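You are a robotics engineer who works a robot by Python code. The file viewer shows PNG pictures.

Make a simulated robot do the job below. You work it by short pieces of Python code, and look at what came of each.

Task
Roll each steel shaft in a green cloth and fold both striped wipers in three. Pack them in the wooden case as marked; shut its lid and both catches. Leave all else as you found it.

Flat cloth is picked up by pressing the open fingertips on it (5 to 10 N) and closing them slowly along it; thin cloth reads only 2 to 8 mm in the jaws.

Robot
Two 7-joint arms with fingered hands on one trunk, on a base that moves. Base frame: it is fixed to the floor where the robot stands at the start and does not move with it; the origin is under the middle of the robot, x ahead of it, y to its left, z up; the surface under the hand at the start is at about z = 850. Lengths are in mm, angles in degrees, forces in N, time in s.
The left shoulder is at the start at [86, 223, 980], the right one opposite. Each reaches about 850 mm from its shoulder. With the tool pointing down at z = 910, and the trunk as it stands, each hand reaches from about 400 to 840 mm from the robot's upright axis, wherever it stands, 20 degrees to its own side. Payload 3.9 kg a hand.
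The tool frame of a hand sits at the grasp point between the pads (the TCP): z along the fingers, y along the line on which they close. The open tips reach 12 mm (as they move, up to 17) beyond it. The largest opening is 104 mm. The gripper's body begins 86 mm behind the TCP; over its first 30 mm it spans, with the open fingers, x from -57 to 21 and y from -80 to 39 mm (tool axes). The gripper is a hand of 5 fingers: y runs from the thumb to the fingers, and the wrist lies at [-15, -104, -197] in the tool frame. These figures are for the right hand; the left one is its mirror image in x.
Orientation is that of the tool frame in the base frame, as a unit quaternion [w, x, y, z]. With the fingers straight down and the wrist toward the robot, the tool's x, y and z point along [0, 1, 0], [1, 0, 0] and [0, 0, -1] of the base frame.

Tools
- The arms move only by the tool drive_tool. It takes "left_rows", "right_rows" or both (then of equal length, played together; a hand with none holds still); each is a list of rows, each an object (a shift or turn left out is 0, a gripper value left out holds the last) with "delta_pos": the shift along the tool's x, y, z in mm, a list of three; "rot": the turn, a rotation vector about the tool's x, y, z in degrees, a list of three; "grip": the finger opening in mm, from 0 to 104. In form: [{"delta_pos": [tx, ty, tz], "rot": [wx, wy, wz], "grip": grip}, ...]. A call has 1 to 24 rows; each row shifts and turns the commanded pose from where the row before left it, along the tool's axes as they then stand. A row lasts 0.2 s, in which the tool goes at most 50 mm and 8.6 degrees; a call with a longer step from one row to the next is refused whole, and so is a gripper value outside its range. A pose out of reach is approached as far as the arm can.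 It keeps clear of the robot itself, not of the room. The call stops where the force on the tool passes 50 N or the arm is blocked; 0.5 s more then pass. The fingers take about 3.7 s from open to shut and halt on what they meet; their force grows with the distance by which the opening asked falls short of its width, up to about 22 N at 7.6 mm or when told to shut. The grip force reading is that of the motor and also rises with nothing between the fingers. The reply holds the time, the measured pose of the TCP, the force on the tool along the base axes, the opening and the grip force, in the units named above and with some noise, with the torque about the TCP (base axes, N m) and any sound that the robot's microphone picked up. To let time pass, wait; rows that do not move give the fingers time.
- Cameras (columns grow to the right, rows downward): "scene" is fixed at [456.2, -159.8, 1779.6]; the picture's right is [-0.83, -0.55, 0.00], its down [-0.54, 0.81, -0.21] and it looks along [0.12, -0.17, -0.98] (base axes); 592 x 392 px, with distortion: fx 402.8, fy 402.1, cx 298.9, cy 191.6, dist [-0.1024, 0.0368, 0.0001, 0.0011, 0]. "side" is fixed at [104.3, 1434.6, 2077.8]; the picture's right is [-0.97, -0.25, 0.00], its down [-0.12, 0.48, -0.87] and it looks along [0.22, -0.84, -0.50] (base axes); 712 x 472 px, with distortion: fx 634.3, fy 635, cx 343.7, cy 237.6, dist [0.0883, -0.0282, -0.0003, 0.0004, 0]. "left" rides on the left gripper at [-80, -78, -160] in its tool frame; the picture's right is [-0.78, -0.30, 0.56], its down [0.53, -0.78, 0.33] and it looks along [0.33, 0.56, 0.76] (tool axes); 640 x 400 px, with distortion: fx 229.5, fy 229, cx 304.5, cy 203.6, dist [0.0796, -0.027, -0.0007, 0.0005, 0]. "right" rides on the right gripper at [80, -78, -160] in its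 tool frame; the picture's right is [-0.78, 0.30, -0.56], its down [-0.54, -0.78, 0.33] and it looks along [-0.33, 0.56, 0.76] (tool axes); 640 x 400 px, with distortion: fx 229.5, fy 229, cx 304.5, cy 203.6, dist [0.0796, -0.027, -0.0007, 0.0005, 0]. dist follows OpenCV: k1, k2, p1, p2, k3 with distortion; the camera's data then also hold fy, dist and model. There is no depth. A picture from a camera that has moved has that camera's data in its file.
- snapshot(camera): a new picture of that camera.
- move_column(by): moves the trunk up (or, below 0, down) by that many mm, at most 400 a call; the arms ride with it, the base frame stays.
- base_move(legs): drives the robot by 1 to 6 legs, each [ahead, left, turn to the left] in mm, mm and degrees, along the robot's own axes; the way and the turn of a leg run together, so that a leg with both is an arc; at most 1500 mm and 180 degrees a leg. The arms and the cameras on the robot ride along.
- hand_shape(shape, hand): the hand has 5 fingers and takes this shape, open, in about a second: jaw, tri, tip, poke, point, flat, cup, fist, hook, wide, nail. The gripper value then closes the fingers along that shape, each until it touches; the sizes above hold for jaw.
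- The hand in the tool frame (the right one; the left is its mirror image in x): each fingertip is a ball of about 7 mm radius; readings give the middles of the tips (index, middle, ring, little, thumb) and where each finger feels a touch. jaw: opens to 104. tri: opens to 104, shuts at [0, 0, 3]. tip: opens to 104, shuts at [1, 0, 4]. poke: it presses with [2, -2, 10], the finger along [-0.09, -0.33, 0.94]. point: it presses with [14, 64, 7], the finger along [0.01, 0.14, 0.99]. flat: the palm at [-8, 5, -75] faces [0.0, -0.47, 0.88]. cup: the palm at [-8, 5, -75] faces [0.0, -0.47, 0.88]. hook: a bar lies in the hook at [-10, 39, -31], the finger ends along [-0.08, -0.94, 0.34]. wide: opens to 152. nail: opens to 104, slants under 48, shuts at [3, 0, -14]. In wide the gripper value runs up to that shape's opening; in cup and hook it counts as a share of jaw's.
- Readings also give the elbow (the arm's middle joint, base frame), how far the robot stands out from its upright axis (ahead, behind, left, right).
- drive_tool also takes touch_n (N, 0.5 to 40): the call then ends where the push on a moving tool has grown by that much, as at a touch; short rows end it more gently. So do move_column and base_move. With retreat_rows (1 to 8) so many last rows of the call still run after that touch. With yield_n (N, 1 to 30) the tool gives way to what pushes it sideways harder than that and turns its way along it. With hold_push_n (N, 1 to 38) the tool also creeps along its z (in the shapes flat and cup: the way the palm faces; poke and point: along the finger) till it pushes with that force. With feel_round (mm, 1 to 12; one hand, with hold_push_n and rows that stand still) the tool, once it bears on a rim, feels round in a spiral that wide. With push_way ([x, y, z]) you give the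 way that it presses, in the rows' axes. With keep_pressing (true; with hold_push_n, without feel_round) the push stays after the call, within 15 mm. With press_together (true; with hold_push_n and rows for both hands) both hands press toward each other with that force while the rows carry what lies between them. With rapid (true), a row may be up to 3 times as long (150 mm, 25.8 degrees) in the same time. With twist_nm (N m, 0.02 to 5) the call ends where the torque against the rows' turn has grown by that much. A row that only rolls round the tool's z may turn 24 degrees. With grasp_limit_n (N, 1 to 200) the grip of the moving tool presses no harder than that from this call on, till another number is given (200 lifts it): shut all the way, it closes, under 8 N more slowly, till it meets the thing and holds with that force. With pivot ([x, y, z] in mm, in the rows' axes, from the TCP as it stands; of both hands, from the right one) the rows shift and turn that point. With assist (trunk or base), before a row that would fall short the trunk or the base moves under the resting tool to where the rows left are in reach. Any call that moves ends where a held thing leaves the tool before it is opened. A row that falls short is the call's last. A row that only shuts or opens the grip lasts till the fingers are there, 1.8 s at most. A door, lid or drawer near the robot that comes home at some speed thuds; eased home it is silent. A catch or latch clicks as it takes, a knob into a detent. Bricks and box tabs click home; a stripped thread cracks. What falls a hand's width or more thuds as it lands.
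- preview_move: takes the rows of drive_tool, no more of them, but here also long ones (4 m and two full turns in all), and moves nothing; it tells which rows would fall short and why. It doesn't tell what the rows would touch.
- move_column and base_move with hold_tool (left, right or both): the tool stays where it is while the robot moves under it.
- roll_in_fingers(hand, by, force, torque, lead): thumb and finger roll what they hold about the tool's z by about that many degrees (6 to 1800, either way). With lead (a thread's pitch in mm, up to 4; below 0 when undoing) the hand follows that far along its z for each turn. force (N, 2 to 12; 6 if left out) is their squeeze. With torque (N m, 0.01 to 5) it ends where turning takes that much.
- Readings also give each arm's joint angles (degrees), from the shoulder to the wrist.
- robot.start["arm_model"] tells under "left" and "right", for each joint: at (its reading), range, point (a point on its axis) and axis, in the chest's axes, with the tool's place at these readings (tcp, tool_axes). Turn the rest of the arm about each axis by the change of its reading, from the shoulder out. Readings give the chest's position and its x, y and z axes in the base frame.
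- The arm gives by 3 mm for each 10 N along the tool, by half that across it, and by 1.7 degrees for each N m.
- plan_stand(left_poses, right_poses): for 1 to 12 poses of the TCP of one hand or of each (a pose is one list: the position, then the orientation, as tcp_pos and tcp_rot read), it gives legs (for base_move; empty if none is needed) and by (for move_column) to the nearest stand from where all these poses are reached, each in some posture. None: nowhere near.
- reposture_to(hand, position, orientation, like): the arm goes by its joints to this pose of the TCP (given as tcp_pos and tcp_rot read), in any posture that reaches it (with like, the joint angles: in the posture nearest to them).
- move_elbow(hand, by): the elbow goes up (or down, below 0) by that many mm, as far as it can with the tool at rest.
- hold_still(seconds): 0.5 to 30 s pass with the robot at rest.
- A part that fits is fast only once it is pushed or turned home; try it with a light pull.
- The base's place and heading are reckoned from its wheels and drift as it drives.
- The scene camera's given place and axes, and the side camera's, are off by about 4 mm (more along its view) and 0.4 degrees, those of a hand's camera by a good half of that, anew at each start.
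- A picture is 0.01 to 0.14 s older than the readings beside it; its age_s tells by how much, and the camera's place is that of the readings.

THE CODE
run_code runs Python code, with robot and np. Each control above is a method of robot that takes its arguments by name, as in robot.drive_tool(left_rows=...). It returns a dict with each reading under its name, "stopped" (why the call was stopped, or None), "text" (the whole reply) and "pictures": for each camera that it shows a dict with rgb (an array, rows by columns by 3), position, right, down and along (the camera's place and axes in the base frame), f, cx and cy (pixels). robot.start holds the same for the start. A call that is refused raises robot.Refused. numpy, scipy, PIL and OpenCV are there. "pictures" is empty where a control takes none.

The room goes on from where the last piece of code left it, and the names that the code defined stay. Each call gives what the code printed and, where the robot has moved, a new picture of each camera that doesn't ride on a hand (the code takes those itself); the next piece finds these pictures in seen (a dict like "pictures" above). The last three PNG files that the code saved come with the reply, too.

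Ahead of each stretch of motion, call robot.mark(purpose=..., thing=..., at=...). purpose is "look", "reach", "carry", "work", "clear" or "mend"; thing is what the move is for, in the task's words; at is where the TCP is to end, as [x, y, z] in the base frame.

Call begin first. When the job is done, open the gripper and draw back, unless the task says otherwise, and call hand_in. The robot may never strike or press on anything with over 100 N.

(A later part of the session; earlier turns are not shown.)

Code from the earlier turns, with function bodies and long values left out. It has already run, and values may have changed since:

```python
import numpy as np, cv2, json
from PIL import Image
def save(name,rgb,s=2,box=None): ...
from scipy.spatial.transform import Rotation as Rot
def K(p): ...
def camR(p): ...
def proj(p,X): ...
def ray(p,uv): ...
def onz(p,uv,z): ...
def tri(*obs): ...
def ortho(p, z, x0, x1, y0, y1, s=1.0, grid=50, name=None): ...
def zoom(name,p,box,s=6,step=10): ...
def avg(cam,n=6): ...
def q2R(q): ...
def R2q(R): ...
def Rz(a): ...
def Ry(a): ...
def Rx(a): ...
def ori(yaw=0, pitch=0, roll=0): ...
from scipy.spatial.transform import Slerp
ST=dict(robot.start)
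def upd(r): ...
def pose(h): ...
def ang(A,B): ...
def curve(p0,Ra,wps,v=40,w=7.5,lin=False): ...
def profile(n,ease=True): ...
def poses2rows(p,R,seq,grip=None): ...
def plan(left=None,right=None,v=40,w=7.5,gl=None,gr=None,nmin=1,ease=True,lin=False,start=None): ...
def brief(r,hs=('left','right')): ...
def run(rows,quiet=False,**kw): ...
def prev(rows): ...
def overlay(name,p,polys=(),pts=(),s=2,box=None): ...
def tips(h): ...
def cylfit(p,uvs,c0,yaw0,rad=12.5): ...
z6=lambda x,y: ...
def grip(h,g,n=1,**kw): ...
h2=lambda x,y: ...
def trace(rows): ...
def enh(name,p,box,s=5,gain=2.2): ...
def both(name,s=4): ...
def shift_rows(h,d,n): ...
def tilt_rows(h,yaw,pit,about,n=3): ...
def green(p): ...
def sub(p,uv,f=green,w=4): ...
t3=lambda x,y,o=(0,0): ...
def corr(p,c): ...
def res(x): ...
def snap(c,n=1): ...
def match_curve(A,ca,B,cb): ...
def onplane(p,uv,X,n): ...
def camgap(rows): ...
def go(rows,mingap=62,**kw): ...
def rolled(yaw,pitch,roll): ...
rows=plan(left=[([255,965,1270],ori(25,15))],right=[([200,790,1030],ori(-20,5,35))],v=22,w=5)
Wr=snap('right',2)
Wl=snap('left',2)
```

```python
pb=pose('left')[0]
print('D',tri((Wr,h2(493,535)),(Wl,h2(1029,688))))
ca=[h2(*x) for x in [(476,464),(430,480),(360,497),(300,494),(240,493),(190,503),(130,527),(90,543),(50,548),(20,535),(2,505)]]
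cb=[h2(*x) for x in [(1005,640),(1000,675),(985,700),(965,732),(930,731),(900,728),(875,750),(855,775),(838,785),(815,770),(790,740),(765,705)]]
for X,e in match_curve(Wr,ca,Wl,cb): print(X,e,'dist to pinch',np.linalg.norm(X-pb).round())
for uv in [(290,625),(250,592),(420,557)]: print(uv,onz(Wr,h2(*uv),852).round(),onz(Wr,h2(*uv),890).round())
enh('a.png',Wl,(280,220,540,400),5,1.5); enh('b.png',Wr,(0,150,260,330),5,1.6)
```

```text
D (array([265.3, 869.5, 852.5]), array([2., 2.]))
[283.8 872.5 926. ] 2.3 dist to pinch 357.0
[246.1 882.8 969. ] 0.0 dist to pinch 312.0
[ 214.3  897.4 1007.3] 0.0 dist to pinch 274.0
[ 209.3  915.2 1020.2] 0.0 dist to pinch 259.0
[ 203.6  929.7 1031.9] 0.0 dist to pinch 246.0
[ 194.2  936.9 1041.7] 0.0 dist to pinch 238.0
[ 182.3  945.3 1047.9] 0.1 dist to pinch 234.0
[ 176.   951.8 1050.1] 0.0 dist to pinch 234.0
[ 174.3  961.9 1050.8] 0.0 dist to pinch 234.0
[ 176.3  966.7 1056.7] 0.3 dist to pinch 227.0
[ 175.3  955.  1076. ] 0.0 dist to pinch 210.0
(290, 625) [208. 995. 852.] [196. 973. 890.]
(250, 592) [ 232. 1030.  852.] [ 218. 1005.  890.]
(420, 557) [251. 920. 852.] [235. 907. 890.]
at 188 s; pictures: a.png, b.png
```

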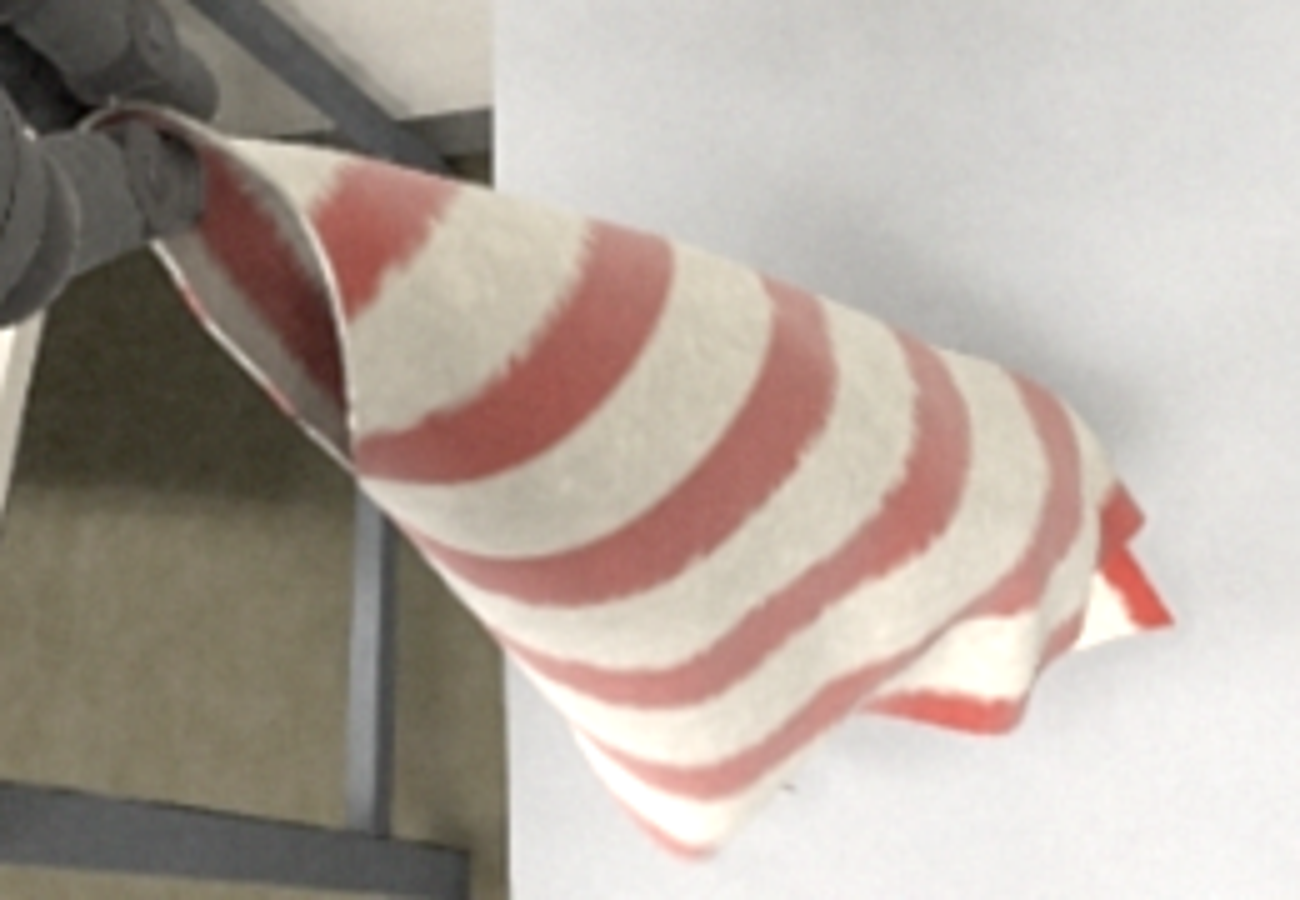

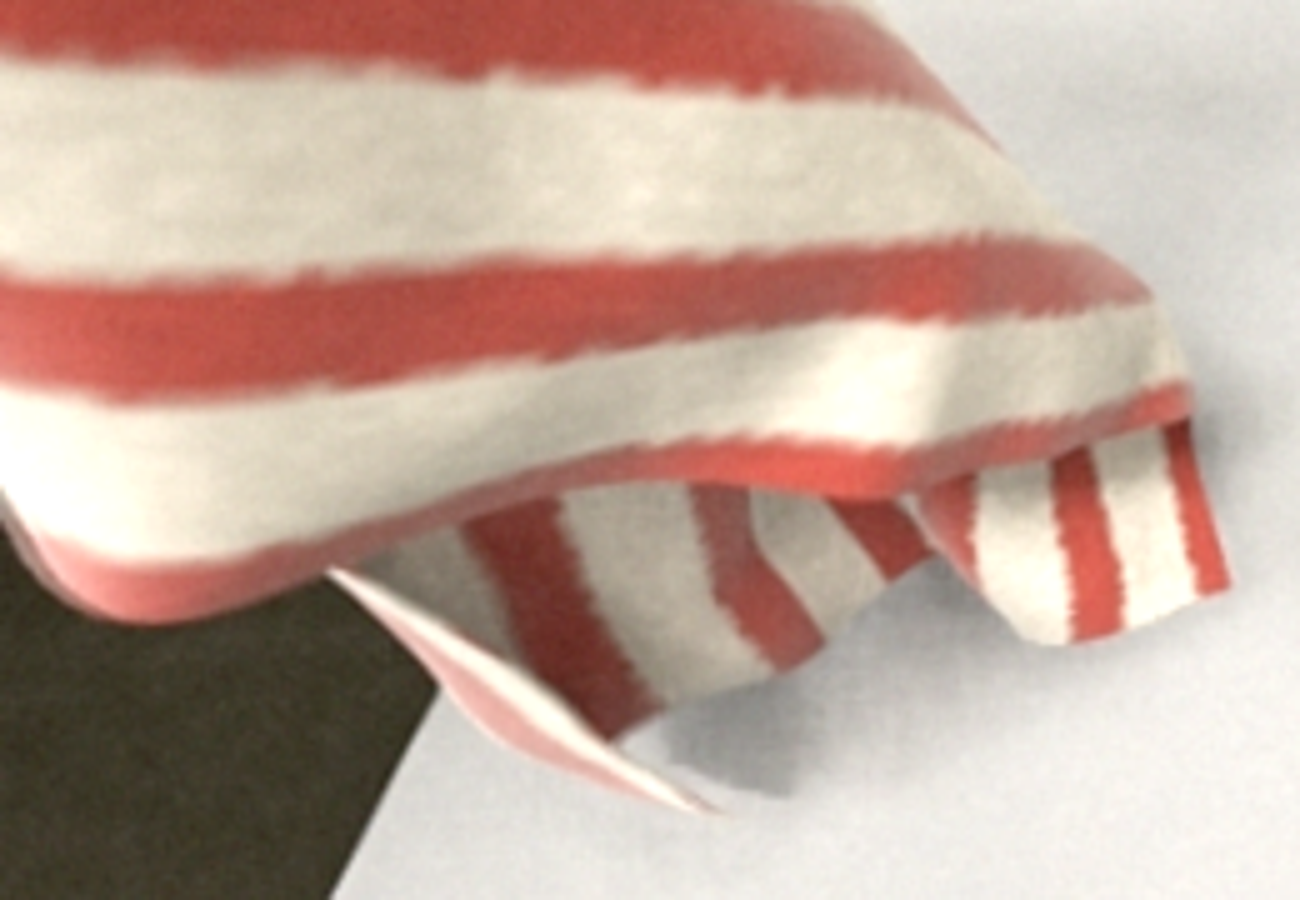

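```python
AM=robot.start['arm_model']
def fk(h,q,cp=None,ca=None,pts=False):
    m=AM[h]; T=np.eye(3); t=np.zeros(3); J=[]
    for i in range(7):
        a=T@np.array(m['axis'][i]); c=T@np.array(m['point'][i])+t; J.append((c,a))
        Ri=Rot.from_rotvec(a/np.linalg.norm(a)*np.radians(q[i]-m['at'][i])).as_matrix()
        T=Ri@T; t=Ri@(t-c)+c
    p=T@np.array(m['tcp'])+t; R=T@np.array(m['tool_axes']).T
    cp=np.array(ST['chest position'] if cp is None else cp,float); C=np.array(ST['chest axes'] if ca is None else ca,float).T
    if pts: return C@p+cp,C@R,[(C@c+cp,C@a) for c,a in J]
    return C@p+cp,C@R
for h in('left','right'): print(fk(h,ST[h+'_joint angles'])[0].round(),ST[h+'_tcp_pos'])
def ik(h,p,R,q0,cp=None,ca=None,it=60):
    lo,hi=np.array(AM[h]['range']).T; lo=lo+3; hi=hi-3; q=np.clip(np.array(q0,float),lo,hi)
    for k in range(it):
        pp,RR,J=fk(h,q,cp,ca,True)
        e=np.r_[np.array(p)-pp,200*Rot.from_matrix(R@RR.T).as_rotvec()]
        if np.linalg.norm(e)<1: break
        Jm=np.array([np.r_[np.cross(a,pp-c),200*a] for c,a in J]).T*np.pi/180
        for _ in range(3):
            dq=Jm.T@np.linalg.solve(Jm@Jm.T+.3*np.eye(6),e)
            blk=((q>=hi)&(dq>0))|((q<=lo)&(dq<0))
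            if not blk.any(): break
            Jm[:,blk]=0
        q=np.clip(q+dq*min(1,12/max(1e-9,abs(dq).max())),lo,hi)
    return q,np.linalg.norm(e),J[3][0]
print(ST['chest position'],ST['chest axes'])
cp=np.array(ST['chest position'])+[0,0,240]
for pos in ([200,980,1320],[150,1000,1320],[120,1060,1320]):
  for pit in (10,-15,-37):
    q=ST['left_joint angles']; out=[]
    for yaw in range(25,200,15):
        q,e,el=ik('left',pos,ori(yaw,pit),q,cp,it=25)
        if e>3: break
        out=(yaw,q.round(),el.round())
    print(pos,pit,out)
```

```text
[ 253.  968. 1271.] [255.0, 965.6, 1269.9]
[ 198.  792. 1032.] [199.9, 790.0, 1030.5]
[-247.9, 898.3, 994.7] [[0.9651, -0.0026, -0.262], [0.003, 1.0, 0.0012], [0.262, -0.0019, 0.9651]]
[200, 980, 1320] 10 (70, array([ 165.,   -0., -122.,   78.,  -65.,  112.,  -60.]), array([ -36., 1105., 1502.]))
[200, 980, 1320] -15 (115, array([ 166.,   -1., -138.,   64.,  -30.,  112.,  -30.]), array([ -37., 1106., 1503.]))
[200, 980, 1320] -37 (190, array([ 166.,   12., -125.,   77.,  -30.,   94.,   57.]), array([ -43., 1173., 1503.]))
[150, 1000, 1320] 10 (55, array([ 166.,   13., -109.,   98.,  -71.,  112.,  -60.]), array([ -48., 1180., 1504.]))
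[150, 1000, 1320] -15 (100, array([ 167.,   13., -122.,   82.,  -41.,  112.,  -30.]), array([ -49., 1180., 1505.]))
[150, 1000, 1320] -37 (190, array([ 167.,   21., -116.,   89.,  -34.,   95.,   67.]), array([ -56., 1224., 1496.]))
[120, 1060, 1320] 10 (40, array([165.,  32., -99., 115., -78., 112., -70.]), array([ -61., 1278., 1473.]))
[120, 1060, 1320] -15 (70, array([ 167.,   30., -111.,   98.,  -55.,  112.,  -54.]), array([ -66., 1272., 1479.]))
[120, 1060, 1320] -37 (190, array([ 167.,   34., -111.,   98.,  -39.,  100.,   70.]), array([ -70., 1288., 1471.]))
at 188 s; pictures: none, as the robot has not moved
```

```python
import inspect
pl=snap('left',3); pr=snap('right',3); ps=snap('side',3)
save('a.png',pl['rgb'],2); save('b.png',pr['rgb'],2); save('c.png',ps['rgb'],2)
print(ST.keys()); print(pose('left'),pose('right'))
```

```text
dict_keys(['stopped', 'text', 'time', 'left_tcp_pos', 'left_tcp_rot', 'left_contact_force', 'left_ft_torque', 'left_width', 'left_grip_force', 'left_shape', 'left_fingertips', 'left_joint angles', 'left_elbow', 'right_tcp_pos', 'right_tcp_rot', 'right_contact_force', 'right_ft_torque', 'right_width', 'right_grip_force', 'right_shape', 'right_fingertips', 'right_joint angles', 'right_elbow', 'trunk travel left (down, up)', 'robot x, y, heading', 'stands out', 'chest position', 'chest axes', 'pictures', 'arm_model', "right joints allow a turn about the tool's z of", 'right_touch', 'left_mean force', 'right_mean force', "left joints allow a turn about the tool's z of", 'stopped in row 7 (right hand)', 'left_touch', 'stopped in row 5 (right hand)', 'stopped in row 5 (left hand)', 'stopped in row 6 (right hand)'])
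(array([ 255. ,  965.6, 1269.9]), array([[-4.17940632e-01,  8.76975896e-01,  2.37147436e-01],
       [ 9.08474319e-01,  4.03392445e-01,  1.09311239e-01],
       [ 1.99837732e-04,  2.61127964e-01, -9.65304173e-01]])) (array([ 199.9,  790. , 1030.5]), array([[ 0.23135517,  0.93729447,  0.26067962],
       [ 0.78607148, -0.33797137,  0.51755867],
       [ 0.57320713,  0.08517295, -0.81497188]]))
at 188 s; pictures: a.png, b.png, c.png
```

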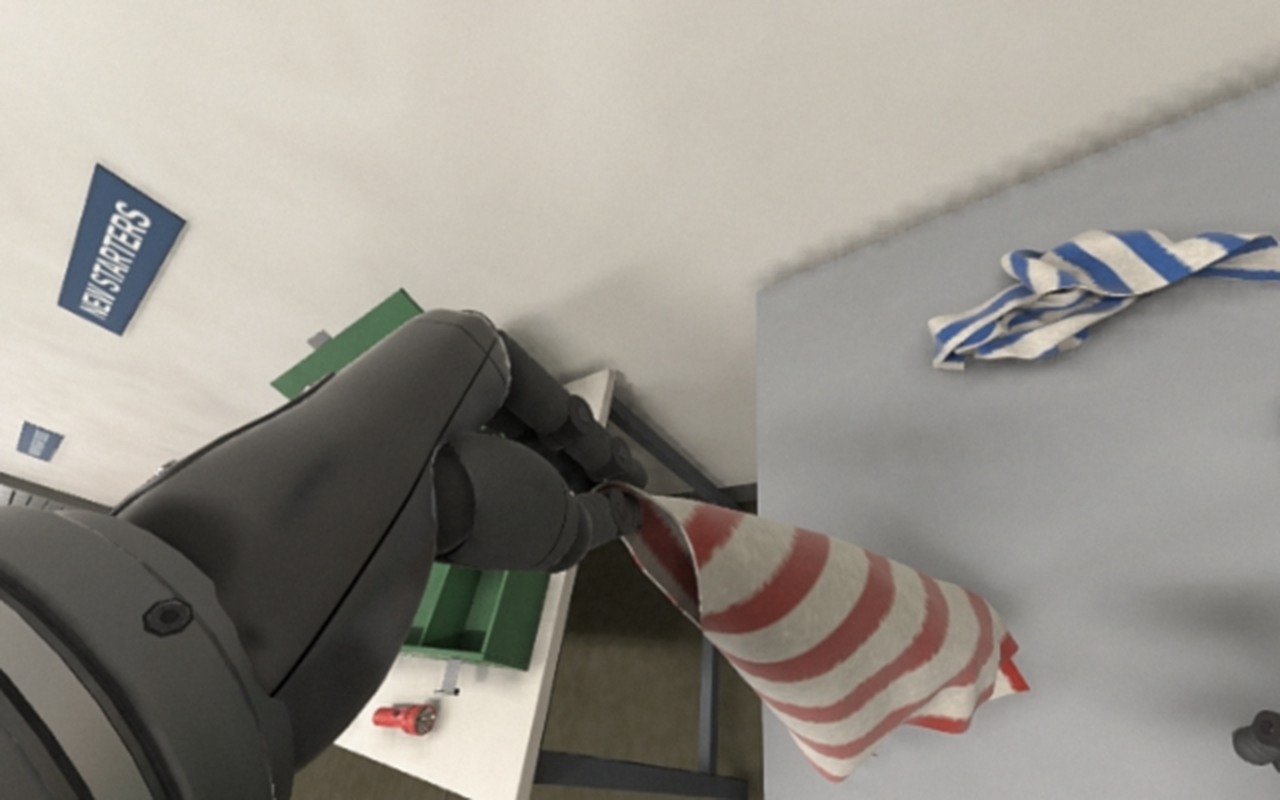

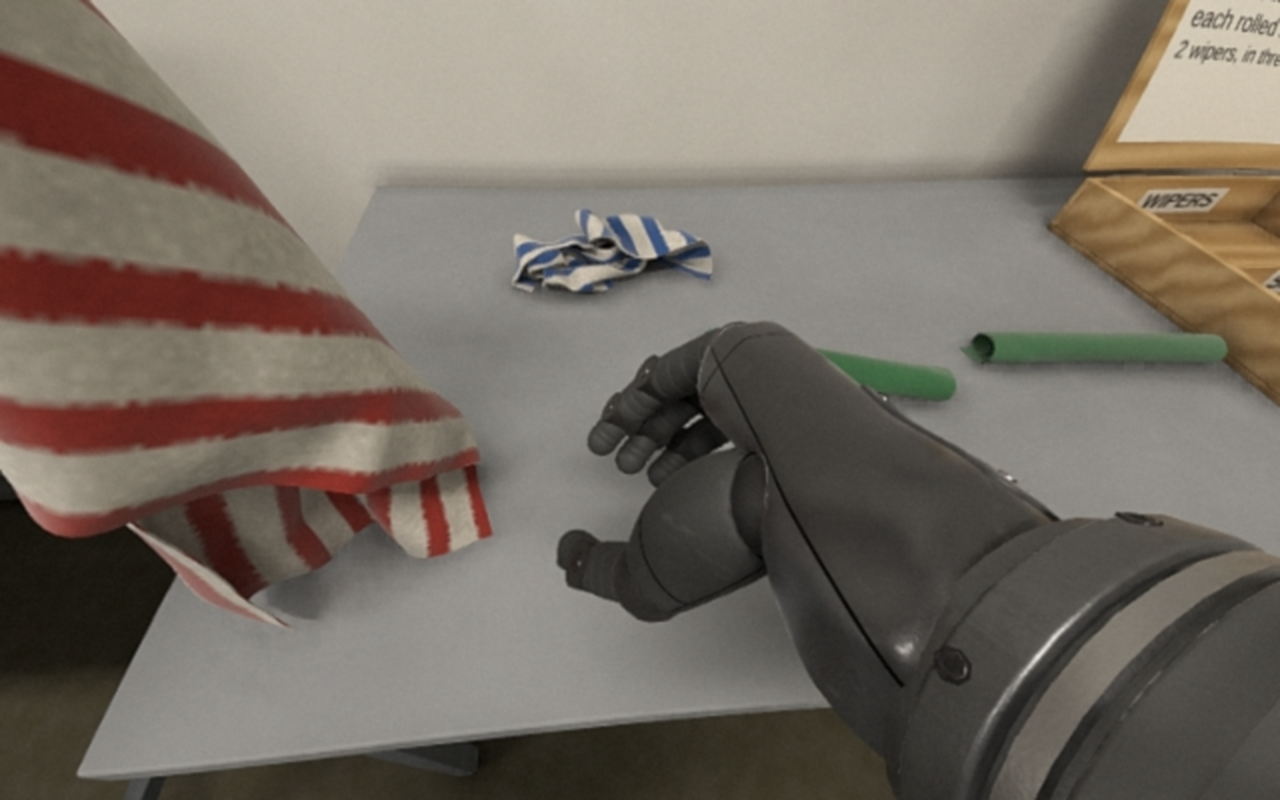

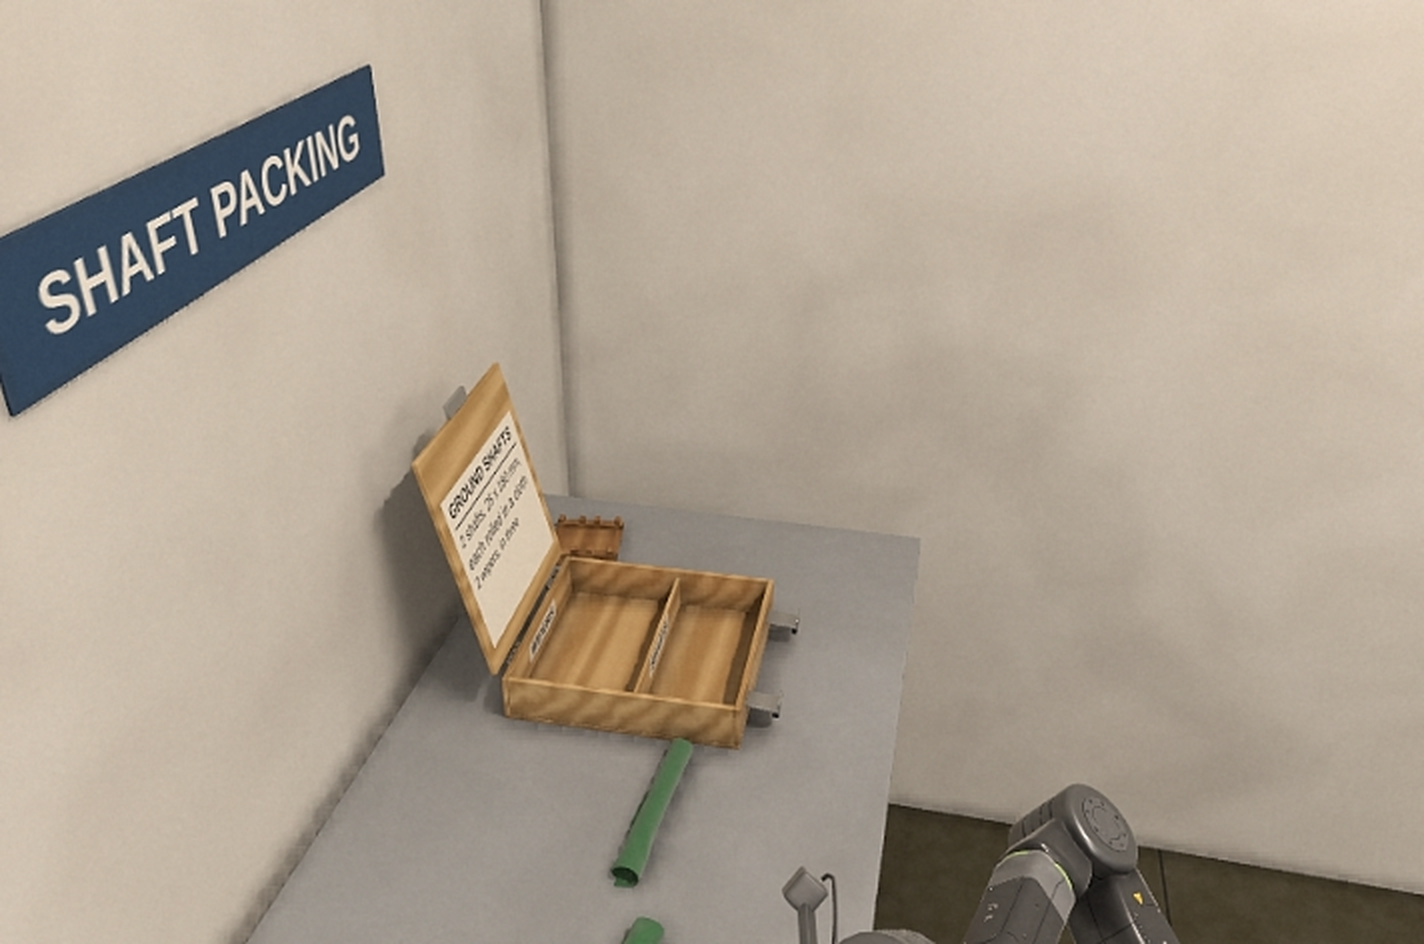

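```python
import time
print(AM['left']['range'],AM['right']['range'],ST['chest position'],ST['stands out'])
def margin(h,q):
    lo,hi=np.array(AM[h]['range']).T; return np.minimum(q-lo,hi-q)
def ikpath(h,wps,cp,q0=None,n=12):
    q=np.array(ST[h+'_joint angles'] if q0 is None else q0,float); p,R=pose(h); worst=0
    q,e,el=ik(h,p,R,q,cp)
    for (p1,R1) in wps:
        sl=Slerp([0,1],Rot.from_matrix([R,R1]))
        for u in np.linspace(0,1,n+1)[1:]:
            q,e,el=ik(h,p+(np.array(p1)-p)*u,sl(u).as_matrix(),q,cp,it=25); worst=max(worst,e)
        p,R=np.array(p1,float),R1
    return q.round(),round(worst,1),el.round()
cp=np.array(ST['chest position'])+[0,0,250]
for X in [(250,900,1330),(300,850,1330),(300,900,1330),(250,820,1330),(330,780,1330)]:
    X=np.array(X,float)
    for yaw in (150,175):
        L=ikpath('left',[(X,ori(90,-25,0)),(X,ori(yaw,-37,0))],cp)
        th=np.radians(yaw+85); A=X+[55*np.cos(th),55*np.sin(th),-225]
        Rr=ikpath('right',[(A,ori(-80,0,70))],cp)
        print(X,yaw,'L',L,'R',Rr)
```

```text
[[-66.0, 170.0], [-23.0, 147.0], [-147.0, 147.0], [2.0, 144.0], [-164.0, 164.0], [-115.0, 115.0], [-172.0, 172.0]] [[-66.0, 170.0], [-23.0, 147.0], [-147.0, 147.0], [2.0, 144.0], [-164.0, 164.0], [-115.0, 115.0], [-172.0, 172.0]] [-247.9, 898.3, 994.7] [580.0, 440.0, 300.0, 540.0]
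[ 250.  900. 1330.] 150 L (array([ 158.,    1., -123.,   58.,  -31.,   99.,   15.]), np.float64(1.0), array([  -2., 1109., 1488.])) R (array([  43.,   -3.,  -56.,  122.,  -58., -112.,  124.]), np.float64(31.0), array([-48., 711., 952.]))
[ 250.  900. 1330.] 175 L (array([ 159.,   -4., -128.,   54.,  -26.,   98.,   38.]), np.float64(1.0), array([  -8., 1086., 1490.])) R (array([  47.,   -0.,  -55.,  120.,  -52., -112.,  127.]), np.float64(34.7), array([-29., 693., 963.]))
[ 300.  850. 1330.] 150 L (array([ 147.,  -20., -144.,   19.,  -16.,  111.,    2.]), np.float64(18.5), array([  27.,  999., 1425.])) R (array([  52.,   10.,  -54.,  121.,  -41., -112.,  132.]), np.float64(16.9), array([ -6., 637., 982.]))
[ 300.  850. 1330.] 175 L (array([ 149.,  -20., -144.,   23.,  -14.,  107.,   29.]), np.float64(18.5), array([  20.,  999., 1433.])) R (array([  58.,   14.,  -56.,  118.,  -33., -112.,  139.]), np.float64(7.3), array([  14.,  612., 1006.]))
[ 300.  900. 1330.] 150 L (array([ 154.,  -11., -144.,   38.,  -16.,  102.,    1.]), np.float64(7.1), array([  10., 1050., 1467.])) R (array([  52.,    1.,  -56.,  114.,  -47., -112.,  132.]), np.float64(26.0), array([ -5., 688., 981.]))
[ 300.  900. 1330.] 175 L (array([ 152.,  -14., -144.,   32.,  -16.,  105.,   26.]), np.float64(7.1), array([  17., 1033., 1454.])) R (array([  57.,    4.,  -57.,  112.,  -40., -112.,  136.]), np.float64(16.2), array([ 15., 668., 998.]))
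[ 250.  820. 1330.] 150 L (array([ 158.,  -17., -138.,   40.,  -13.,  101.,   11.]), np.float64(8.2), array([ -13., 1012., 1472.])) R (array([  43.,   11.,  -50.,  133.,  -48., -112.,  124.]), np.float64(15.5), array([-51., 631., 953.]))
[ 250.  820. 1330.] 175 L (array([ 155.,  -20., -135.,   33.,  -16.,  105.,   37.]), np.float64(8.2), array([  -4.,  997., 1456.])) R (array([  47.,   15.,  -50.,  130.,  -42., -112.,  129.]), np.float64(17.7), array([-32., 608., 969.]))
[ 330.  780. 1330.] 150 L (array([138., -20., -89.,  19., -70., 107.,  13.]), np.float64(56.0), array([  42.,  992., 1397.])) R (array([  67.,   31.,  -64.,  122.,  -16., -112.,  152.]), np.float64(1.0), array([  23.,  524., 1065.]))
[ 330.  780. 1330.] 175 L (array([138., -20., -90.,  21., -68., 105.,  39.]), np.float64(56.0), array([  42.,  992., 1399.])) R (array([  85.,   36.,  -82.,  119.,   -1., -110.,  169.]), np.float64(0.6), array([  49.,  500., 1142.]))
at 188 s; pictures: none, as the robot has not moved
```

```python
for up in (150,200,260):
  cp=np.array(ST['chest position'])+[0,0,up]
  for X in [(230,980,1335),(200,960,1335),(250,940,1335)]:
    X=np.array(X,float)
    yaw=240
    L=ikpath('left',[(X,ori(60,-25,0)),(X,ori(150,-37,0)),(X,ori(yaw,-37,0))],cp)
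    th=np.radians(yaw+85); A=X+[55*np.cos(th),55*np.sin(th),-225]
    Rr=ikpath('right',[(A,ori(-35,0,70))],cp)
    print(up,X,'L',L,'R',Rr)
p,R,J=fk('left',ST['left_joint angles'],pts=True); print(R.T@J[6][1],R.T@(J[6][0]-p))
```

```text
150 [ 230.  980. 1335.] L (array([ 163.,   -7., -144.,   34.,  -15.,  112.,   88.]), np.float64(15.6), array([ -27., 1070., 1402.])) R (array([112.,  26., -91., 122.,  22., -79., 166.]), np.float64(1.0), array([  88.,  549., 1172.]))
150 [ 200.  960. 1335.] L (array([ 167.,   -8., -144.,   38.,  -11.,  112.,   91.]), np.float64(14.6), array([ -45., 1063., 1412.])) R (array([113.,  30., -92., 130.,  23., -82., 168.]), np.float64(1.0), array([  79.,  530., 1175.]))
150 [ 250.  940. 1335.] L (array([ 159.,  -12., -144.,   25.,  -14.,  112.,   89.]), np.float64(27.2), array([ -12., 1040., 1383.])) R (array([112.,  34., -91., 122.,  22., -72., 163.]), np.float64(0.9), array([  69.,  510., 1166.]))
200 [ 230.  980. 1335.] L (array([ 163.,   -6., -144.,   44.,  -15.,  106.,   90.]), np.float64(1.0), array([ -25., 1079., 1452.])) R (array([104.,  26., -93., 122.,  13., -79., 167.]), np.float64(1.0), array([  90.,  549., 1178.]))
200 [ 200.  960. 1335.] L (array([ 166.,   -3., -136.,   52.,  -18.,  104.,   97.]), np.float64(1.0), array([ -40., 1090., 1464.])) R (array([104.,  30., -94., 130.,  13., -83., 168.]), np.float64(1.0), array([  82.,  530., 1179.]))
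200 [ 250.  940. 1335.] L (array([ 155.,  -13., -144.,   27.,  -15.,  112.,   90.]), np.float64(4.2), array([   4., 1036., 1418.])) R (array([104.,  34., -93., 122.,  13., -72., 165.]), np.float64(0.9), array([  71.,  510., 1178.]))
260 [ 230.  980. 1335.] L (array([ 159.,    4., -129.,   60.,  -30.,   97.,  101.]), np.float64(1.0), array([  -8., 1129., 1503.])) R (array([ 94.,  26., -95., 120.,   2., -78., 168.]), np.float64(1.0), array([  85.,  550., 1187.]))
260 [ 200.  960. 1335.] L (array([ 163.,    3., -129.,   67.,  -26.,   94.,  104.]), np.float64(1.0), array([ -28., 1124., 1517.])) R (array([ 94.,  30., -96., 128.,   1., -82., 168.]), np.float64(1.0), array([  76.,  530., 1185.]))
260 [ 250.  940. 1335.] L (array([ 153.,   -4., -126.,   47.,  -31.,  101.,  100.]), np.float64(1.0), array([  14., 1084., 1481.])) R (array([ 95.,  33., -95., 120.,   3., -71., 167.]), np.float64(0.8), array([  67.,  512., 1192.]))
[ 5.50755639e-05 -6.01852237e-01 -7.98657401e-01] [  15.05864893  -71.34899574 -153.30920947]
at 188 s; pictures: none, as the robot has not moved
```

```python
robot.mark(purpose='work',thing='red striped wiper',at=[225,975,1335])
r=upd(robot.move_column(by=240,hold_tool='both')); brief(r); print(ST['chest position'],ST['chest axes'])
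X=np.array([225,975,1335.])
rows=plan(left=[(X+[15,-5,0],ori(45,-15,0)),(X,ori(100,-35,0)),(X,ori(170,-37,0))],right=[((190,790,1100),ori(-35,0,62))],w=8.2,gr=44)
print(len(rows['left_rows']),min(camgap(rows))); prev(rows)
```

```text
t 192.4 stopped: None base [-297.7, 900.0, -0.3] trunk [-358.0, 33.0]
  left [254.9, 965.2, 1268.5] ypr [24.7 15.   0. ] F [0.2, -0.3, -0.2] T [0.05, 0.04, 0.06] w 0.0 gf 11.0 j [ 116.   17.  -90.   88. -118.  101.  -92.] el [4.0, 1197.0, 1383.0]
  right [199.9, 790.4, 1029.5] ypr [-19.8   4.9  35.1] F [-0.2, 0.5, 0.4] T [-0.08, 0.0, -0.09] w 34.0 gf 0.1 j [  98.   49. -112.  122.   28.  -55.  131.] el [-56.0, 442.0, 1264.0]
[-321.8, 898.6, 1242.6] [[1.0, -0.003, -0.0071], [0.003, 1.0, 0.0009], [0.0071, -0.0009, 1.0]]
22 238
22 rows: every row is in reach
left fingertips at the last pose, as now bent (base frame): [[226.0, 982.0, 1332.0], [225.0, 964.0, 1332.0], [220.0, 947.0, 1335.0], [208.0, 934.0, 1345.0], [234.0, 972.0, 1338.0]]
right fingertips at the last pose, as now bent (base frame): [[213.0, 782.0, 1104.0], [208.0, 775.0, 1089.0], [202.0, 766.0, 1077.0], [194.0, 750.0, 1069.0], [171.0, 807.0, 1099.0]]
at 193 s; pictures: scene, side
```

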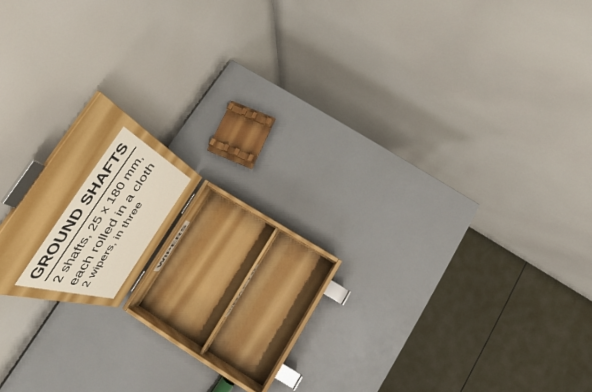

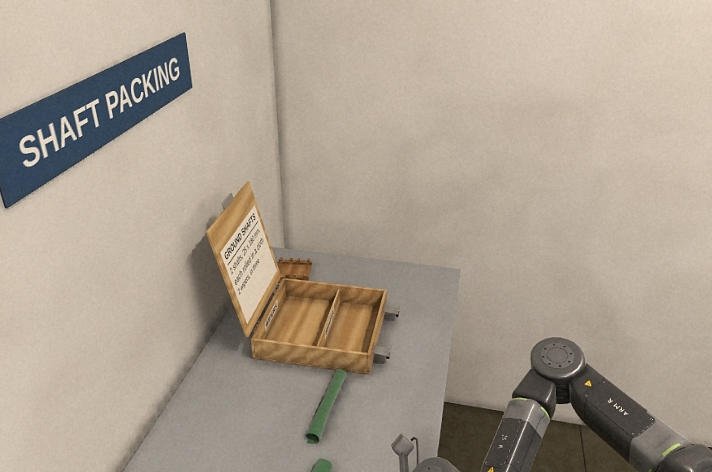

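```python
X=np.array([205,975,1335.])
rows=plan(left=[(X+[25,-5,0],ori(45,-15,0)),(X,ori(100,-35,0)),(X,ori(170,-37,0))],right=[((165,795,1100),ori(-35,0,62))],w=8.2,gr=44)
robot.mark(purpose='work',thing='red striped wiper',at=X.tolist())
r=go(rows)
pr=snap('right',3); pl=snap('left',3); save('a.png',pl['rgb'],2); save('b.png',pr['rgb'],2)
```

```text
t 198.1 stopped: None base [-297.7, 900.0, -0.3] trunk [-358.0, 33.0]
  left [204.8, 975.1, 1335.8] ypr [170.1 -37.    0. ] F [0.1, -0.1, -0.2] T [0.03, 0.03, 0.01] w 0.0 gf 10.8 j [ 138.   10. -116.   59.  -43.  102.   34.] el [-56.0, 1160.0, 1478.0]
  right [165.3, 795.7, 1100.4] ypr [-35.2   0.2  61.8] F [0.3, 0.3, 0.2] T [-0.04, 0.03, -0.07] w 42.3 gf 0.1 j [ 81.  56. -95. 137.   9. -67. 158.] el [-90.0, 415.0, 1210.0]
   | left joints allow a turn about the tool's z of: [210.0, -130.0]
   | right joints allow a turn about the tool's z of: [70.0, -80.0]
at 200 s; pictures: scene, side, a.png, b.png
```

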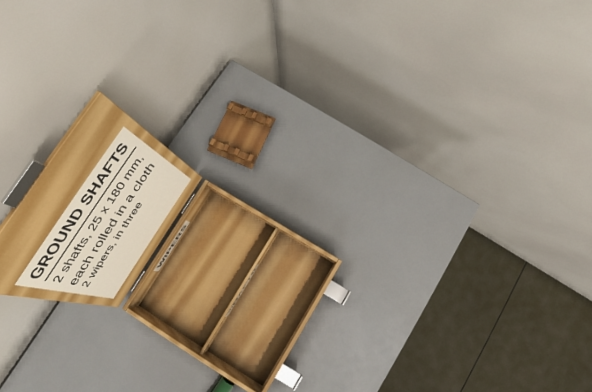

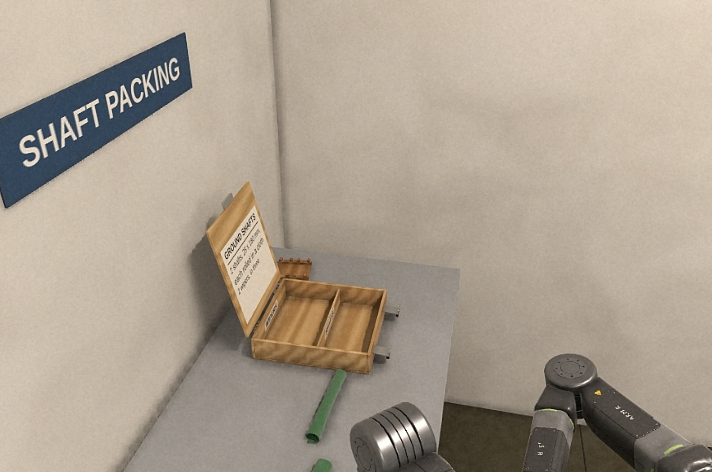

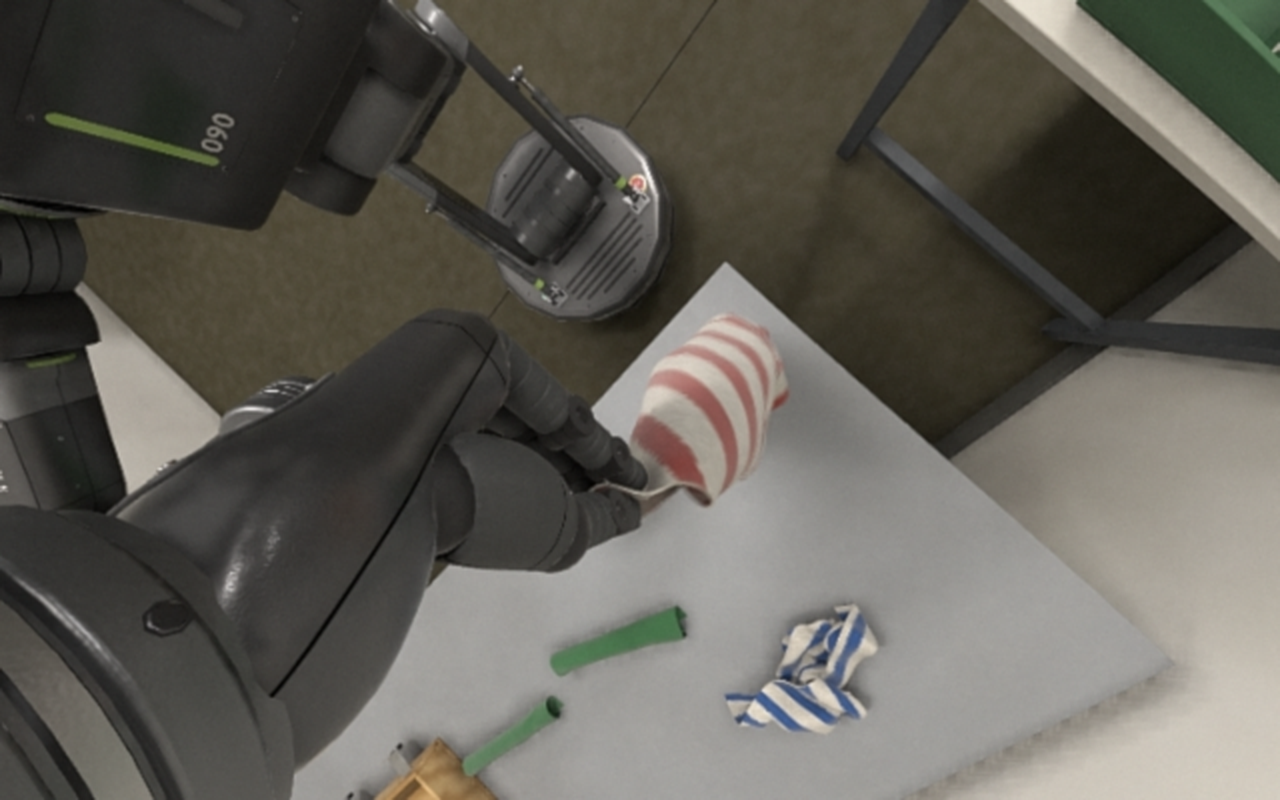

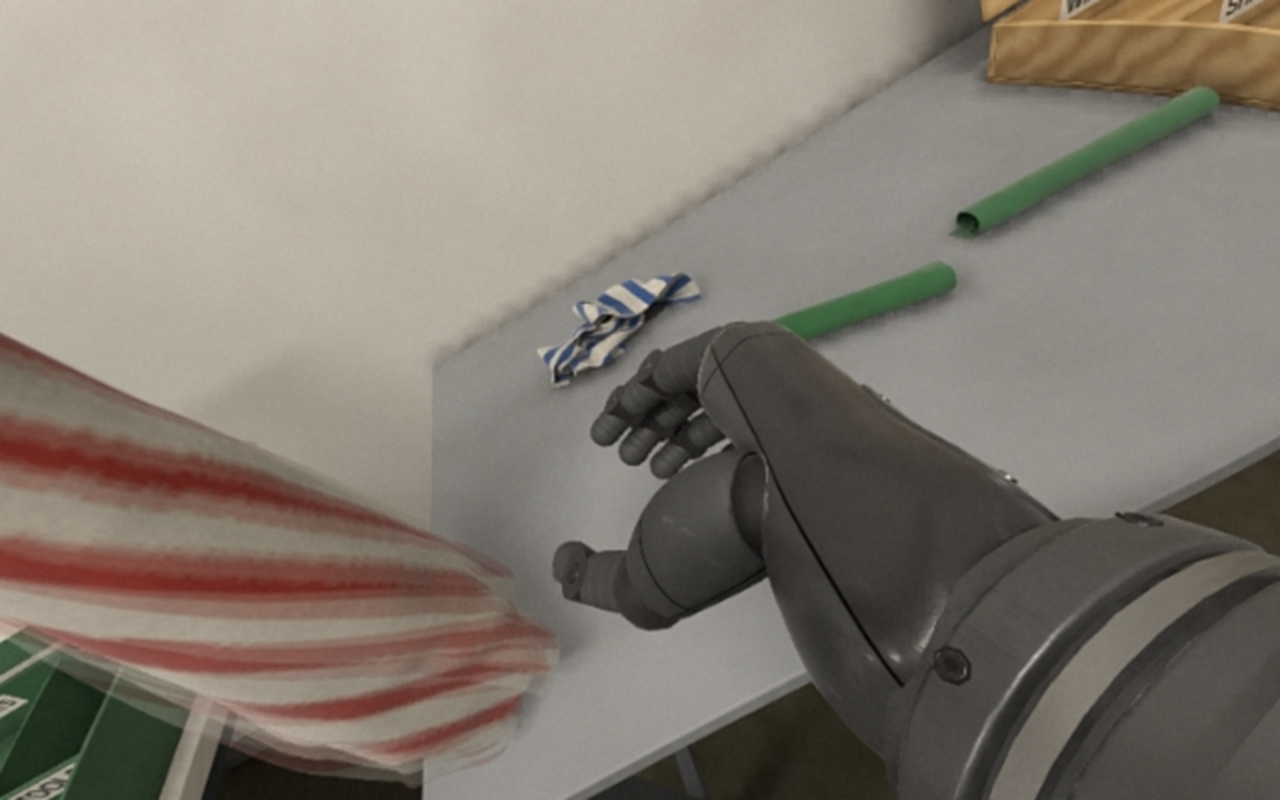

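```python
pr=snap('right',1); pl=snap('left',1); save('a.png',pl['rgb'],2); save('b.png',pr['rgb'],2)
print(pr['position'],pl['position'])
```

```text
[  39.38101764  755.2601323  1246.64582857] [ 186.57834866 1056.77466553 1509.65509941]
at 203 s; pictures: a.png, b.png
```

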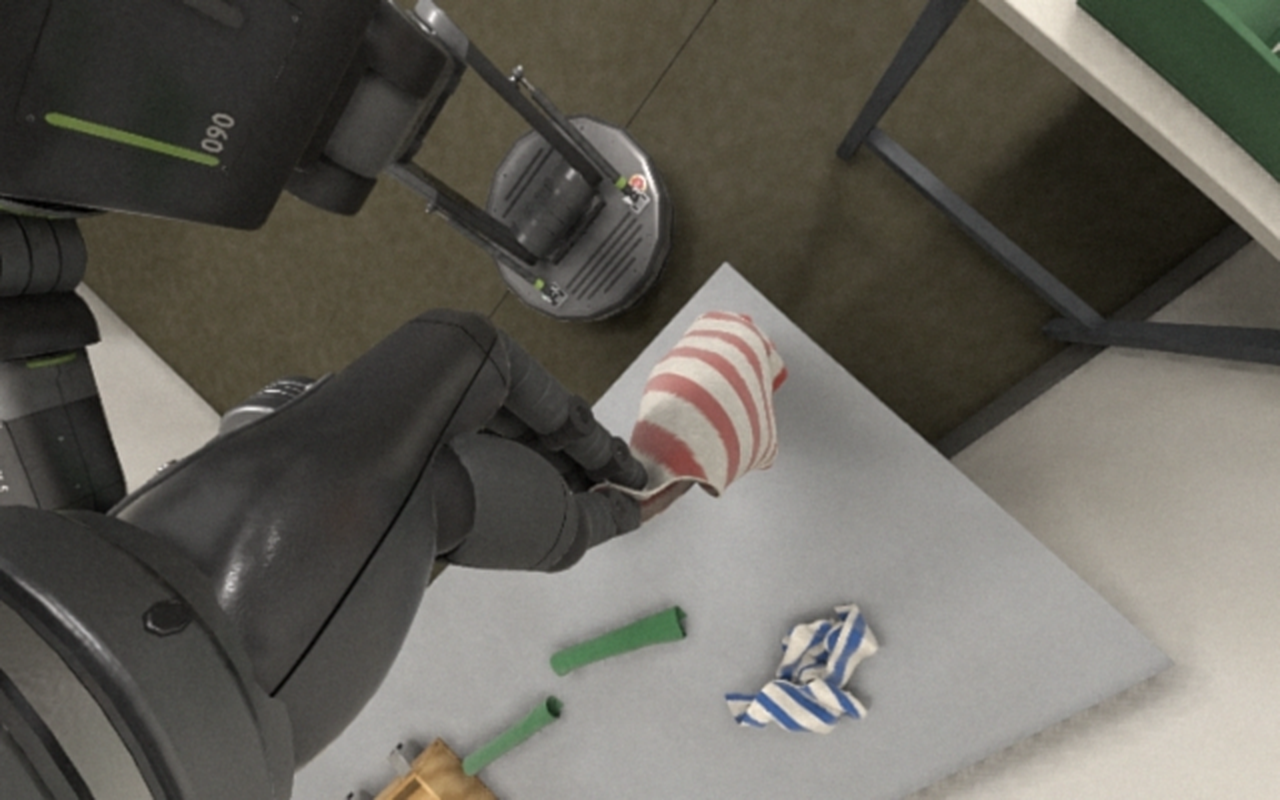

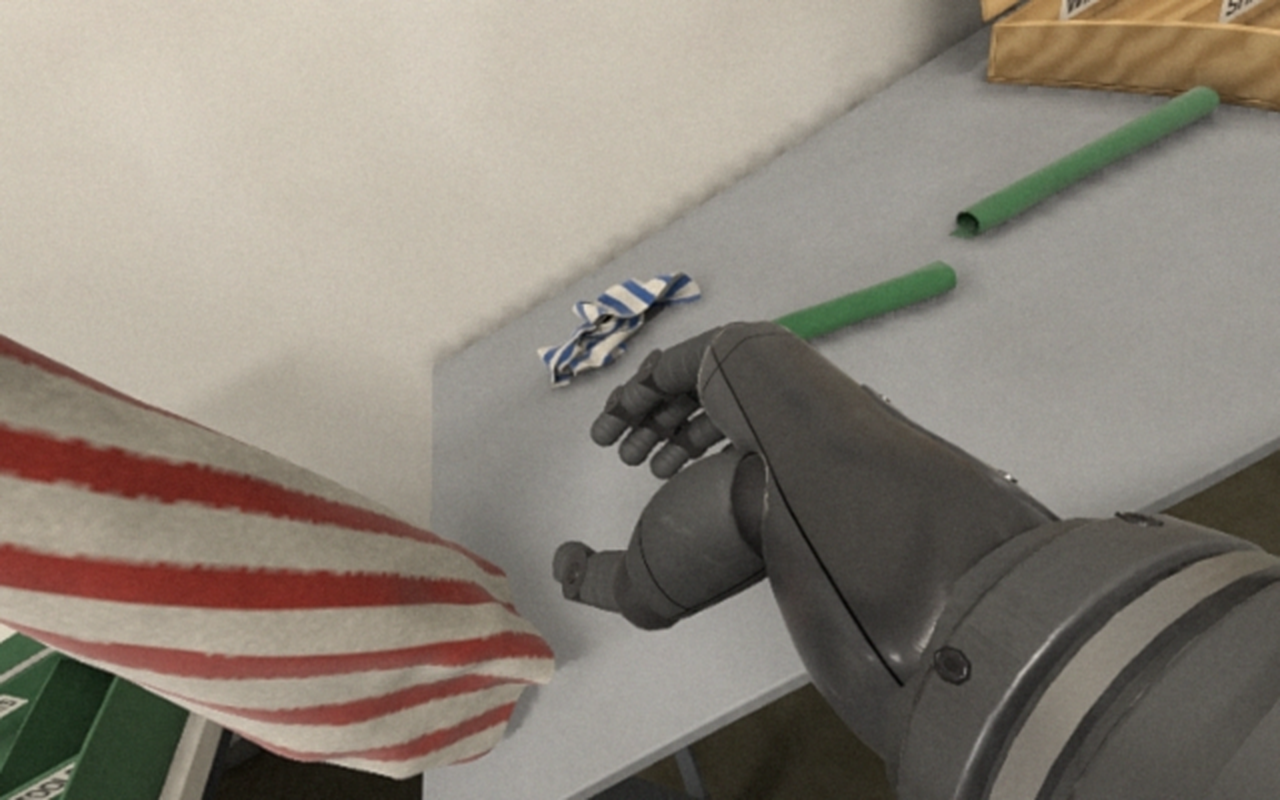

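```python
ims=[snap('left',1) for _ in range(4)]
tiles=[np.asarray(Image.fromarray(np.asarray(p['rgb']).astype(np.uint8)).crop((280,140,420,280)).resize((700,700),Image.BICUBIC)) for p in ims]
Image.fromarray(np.vstack([np.hstack(tiles[:2]),np.hstack(tiles[2:])])).save('a.png')
pl=ims[-1]; pr=snap('right',1)
for uv in [(720,495),(775,465),(788,378),(700,315),(660,365)]:
    d=ray(pl,h2(*uv)); print(uv,[onz(pl,h2(*uv),z).round() for z in (1250,1150,1050,950)])
for uv in [(0,335),(430,525),(555,660),(400,778),(0,625)]:
    d=ray(pr,h2(*uv)); print(uv,[(pr['position']+d*t).round() for t in (200,250,300,350,400,450)])
```

```text
(720, 495) [array([ 257.,  976., 1250.]), array([ 284.,  945., 1150.]), array([ 311.,  914., 1050.]), array([338., 883., 950.])]
(775, 465) [array([ 263., 1011., 1250.]), array([ 292.,  994., 1150.]), array([ 321.,  976., 1050.]), array([350., 959., 950.])]
(788, 378) [array([ 231., 1049., 1250.]), array([ 248., 1045., 1150.]), array([ 265., 1042., 1050.]), array([ 282., 1039.,  950.])]
(700, 315) [array([ 174., 1040., 1250.]), array([ 170., 1033., 1150.]), array([ 165., 1027., 1050.]), array([ 160., 1020.,  950.])]
(660, 365) [array([ 178., 1005., 1250.]), array([ 175.,  985., 1150.]), array([ 172.,  965., 1050.]), array([169., 945., 950.])]
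(0, 335) [array([ 183.,  894., 1243.]), array([ 219.,  929., 1243.]), array([ 255.,  964., 1242.]), array([ 291.,  998., 1241.]), array([ 327., 1033., 1240.]), array([ 363., 1068., 1239.])]
(430, 525) [array([ 166.,  856., 1129.]), array([ 198.,  881., 1100.]), array([ 230.,  906., 1071.]), array([ 262.,  931., 1041.]), array([ 293.,  956., 1012.]), array([325., 981., 982.])]
(555, 660) [array([ 119.,  835., 1082.]), array([ 139.,  855., 1041.]), array([159., 875., 999.]), array([179., 895., 958.]), array([199., 915., 917.]), array([219., 935., 876.])]
(400, 778) [array([  98.,  882., 1104.]), array([ 113.,  914., 1068.]), array([ 128.,  946., 1032.]), array([143., 977., 997.]), array([ 158., 1009.,  961.]), array([ 172., 1041.,  925.])]
(0, 625) [array([ 135.,  924., 1198.]), array([ 159.,  966., 1186.]), array([ 183., 1009., 1174.]), array([ 206., 1051., 1162.]), array([ 230., 1093., 1150.]), array([ 254., 1135., 1138.])]
at 206 s; pictures: a.png
```

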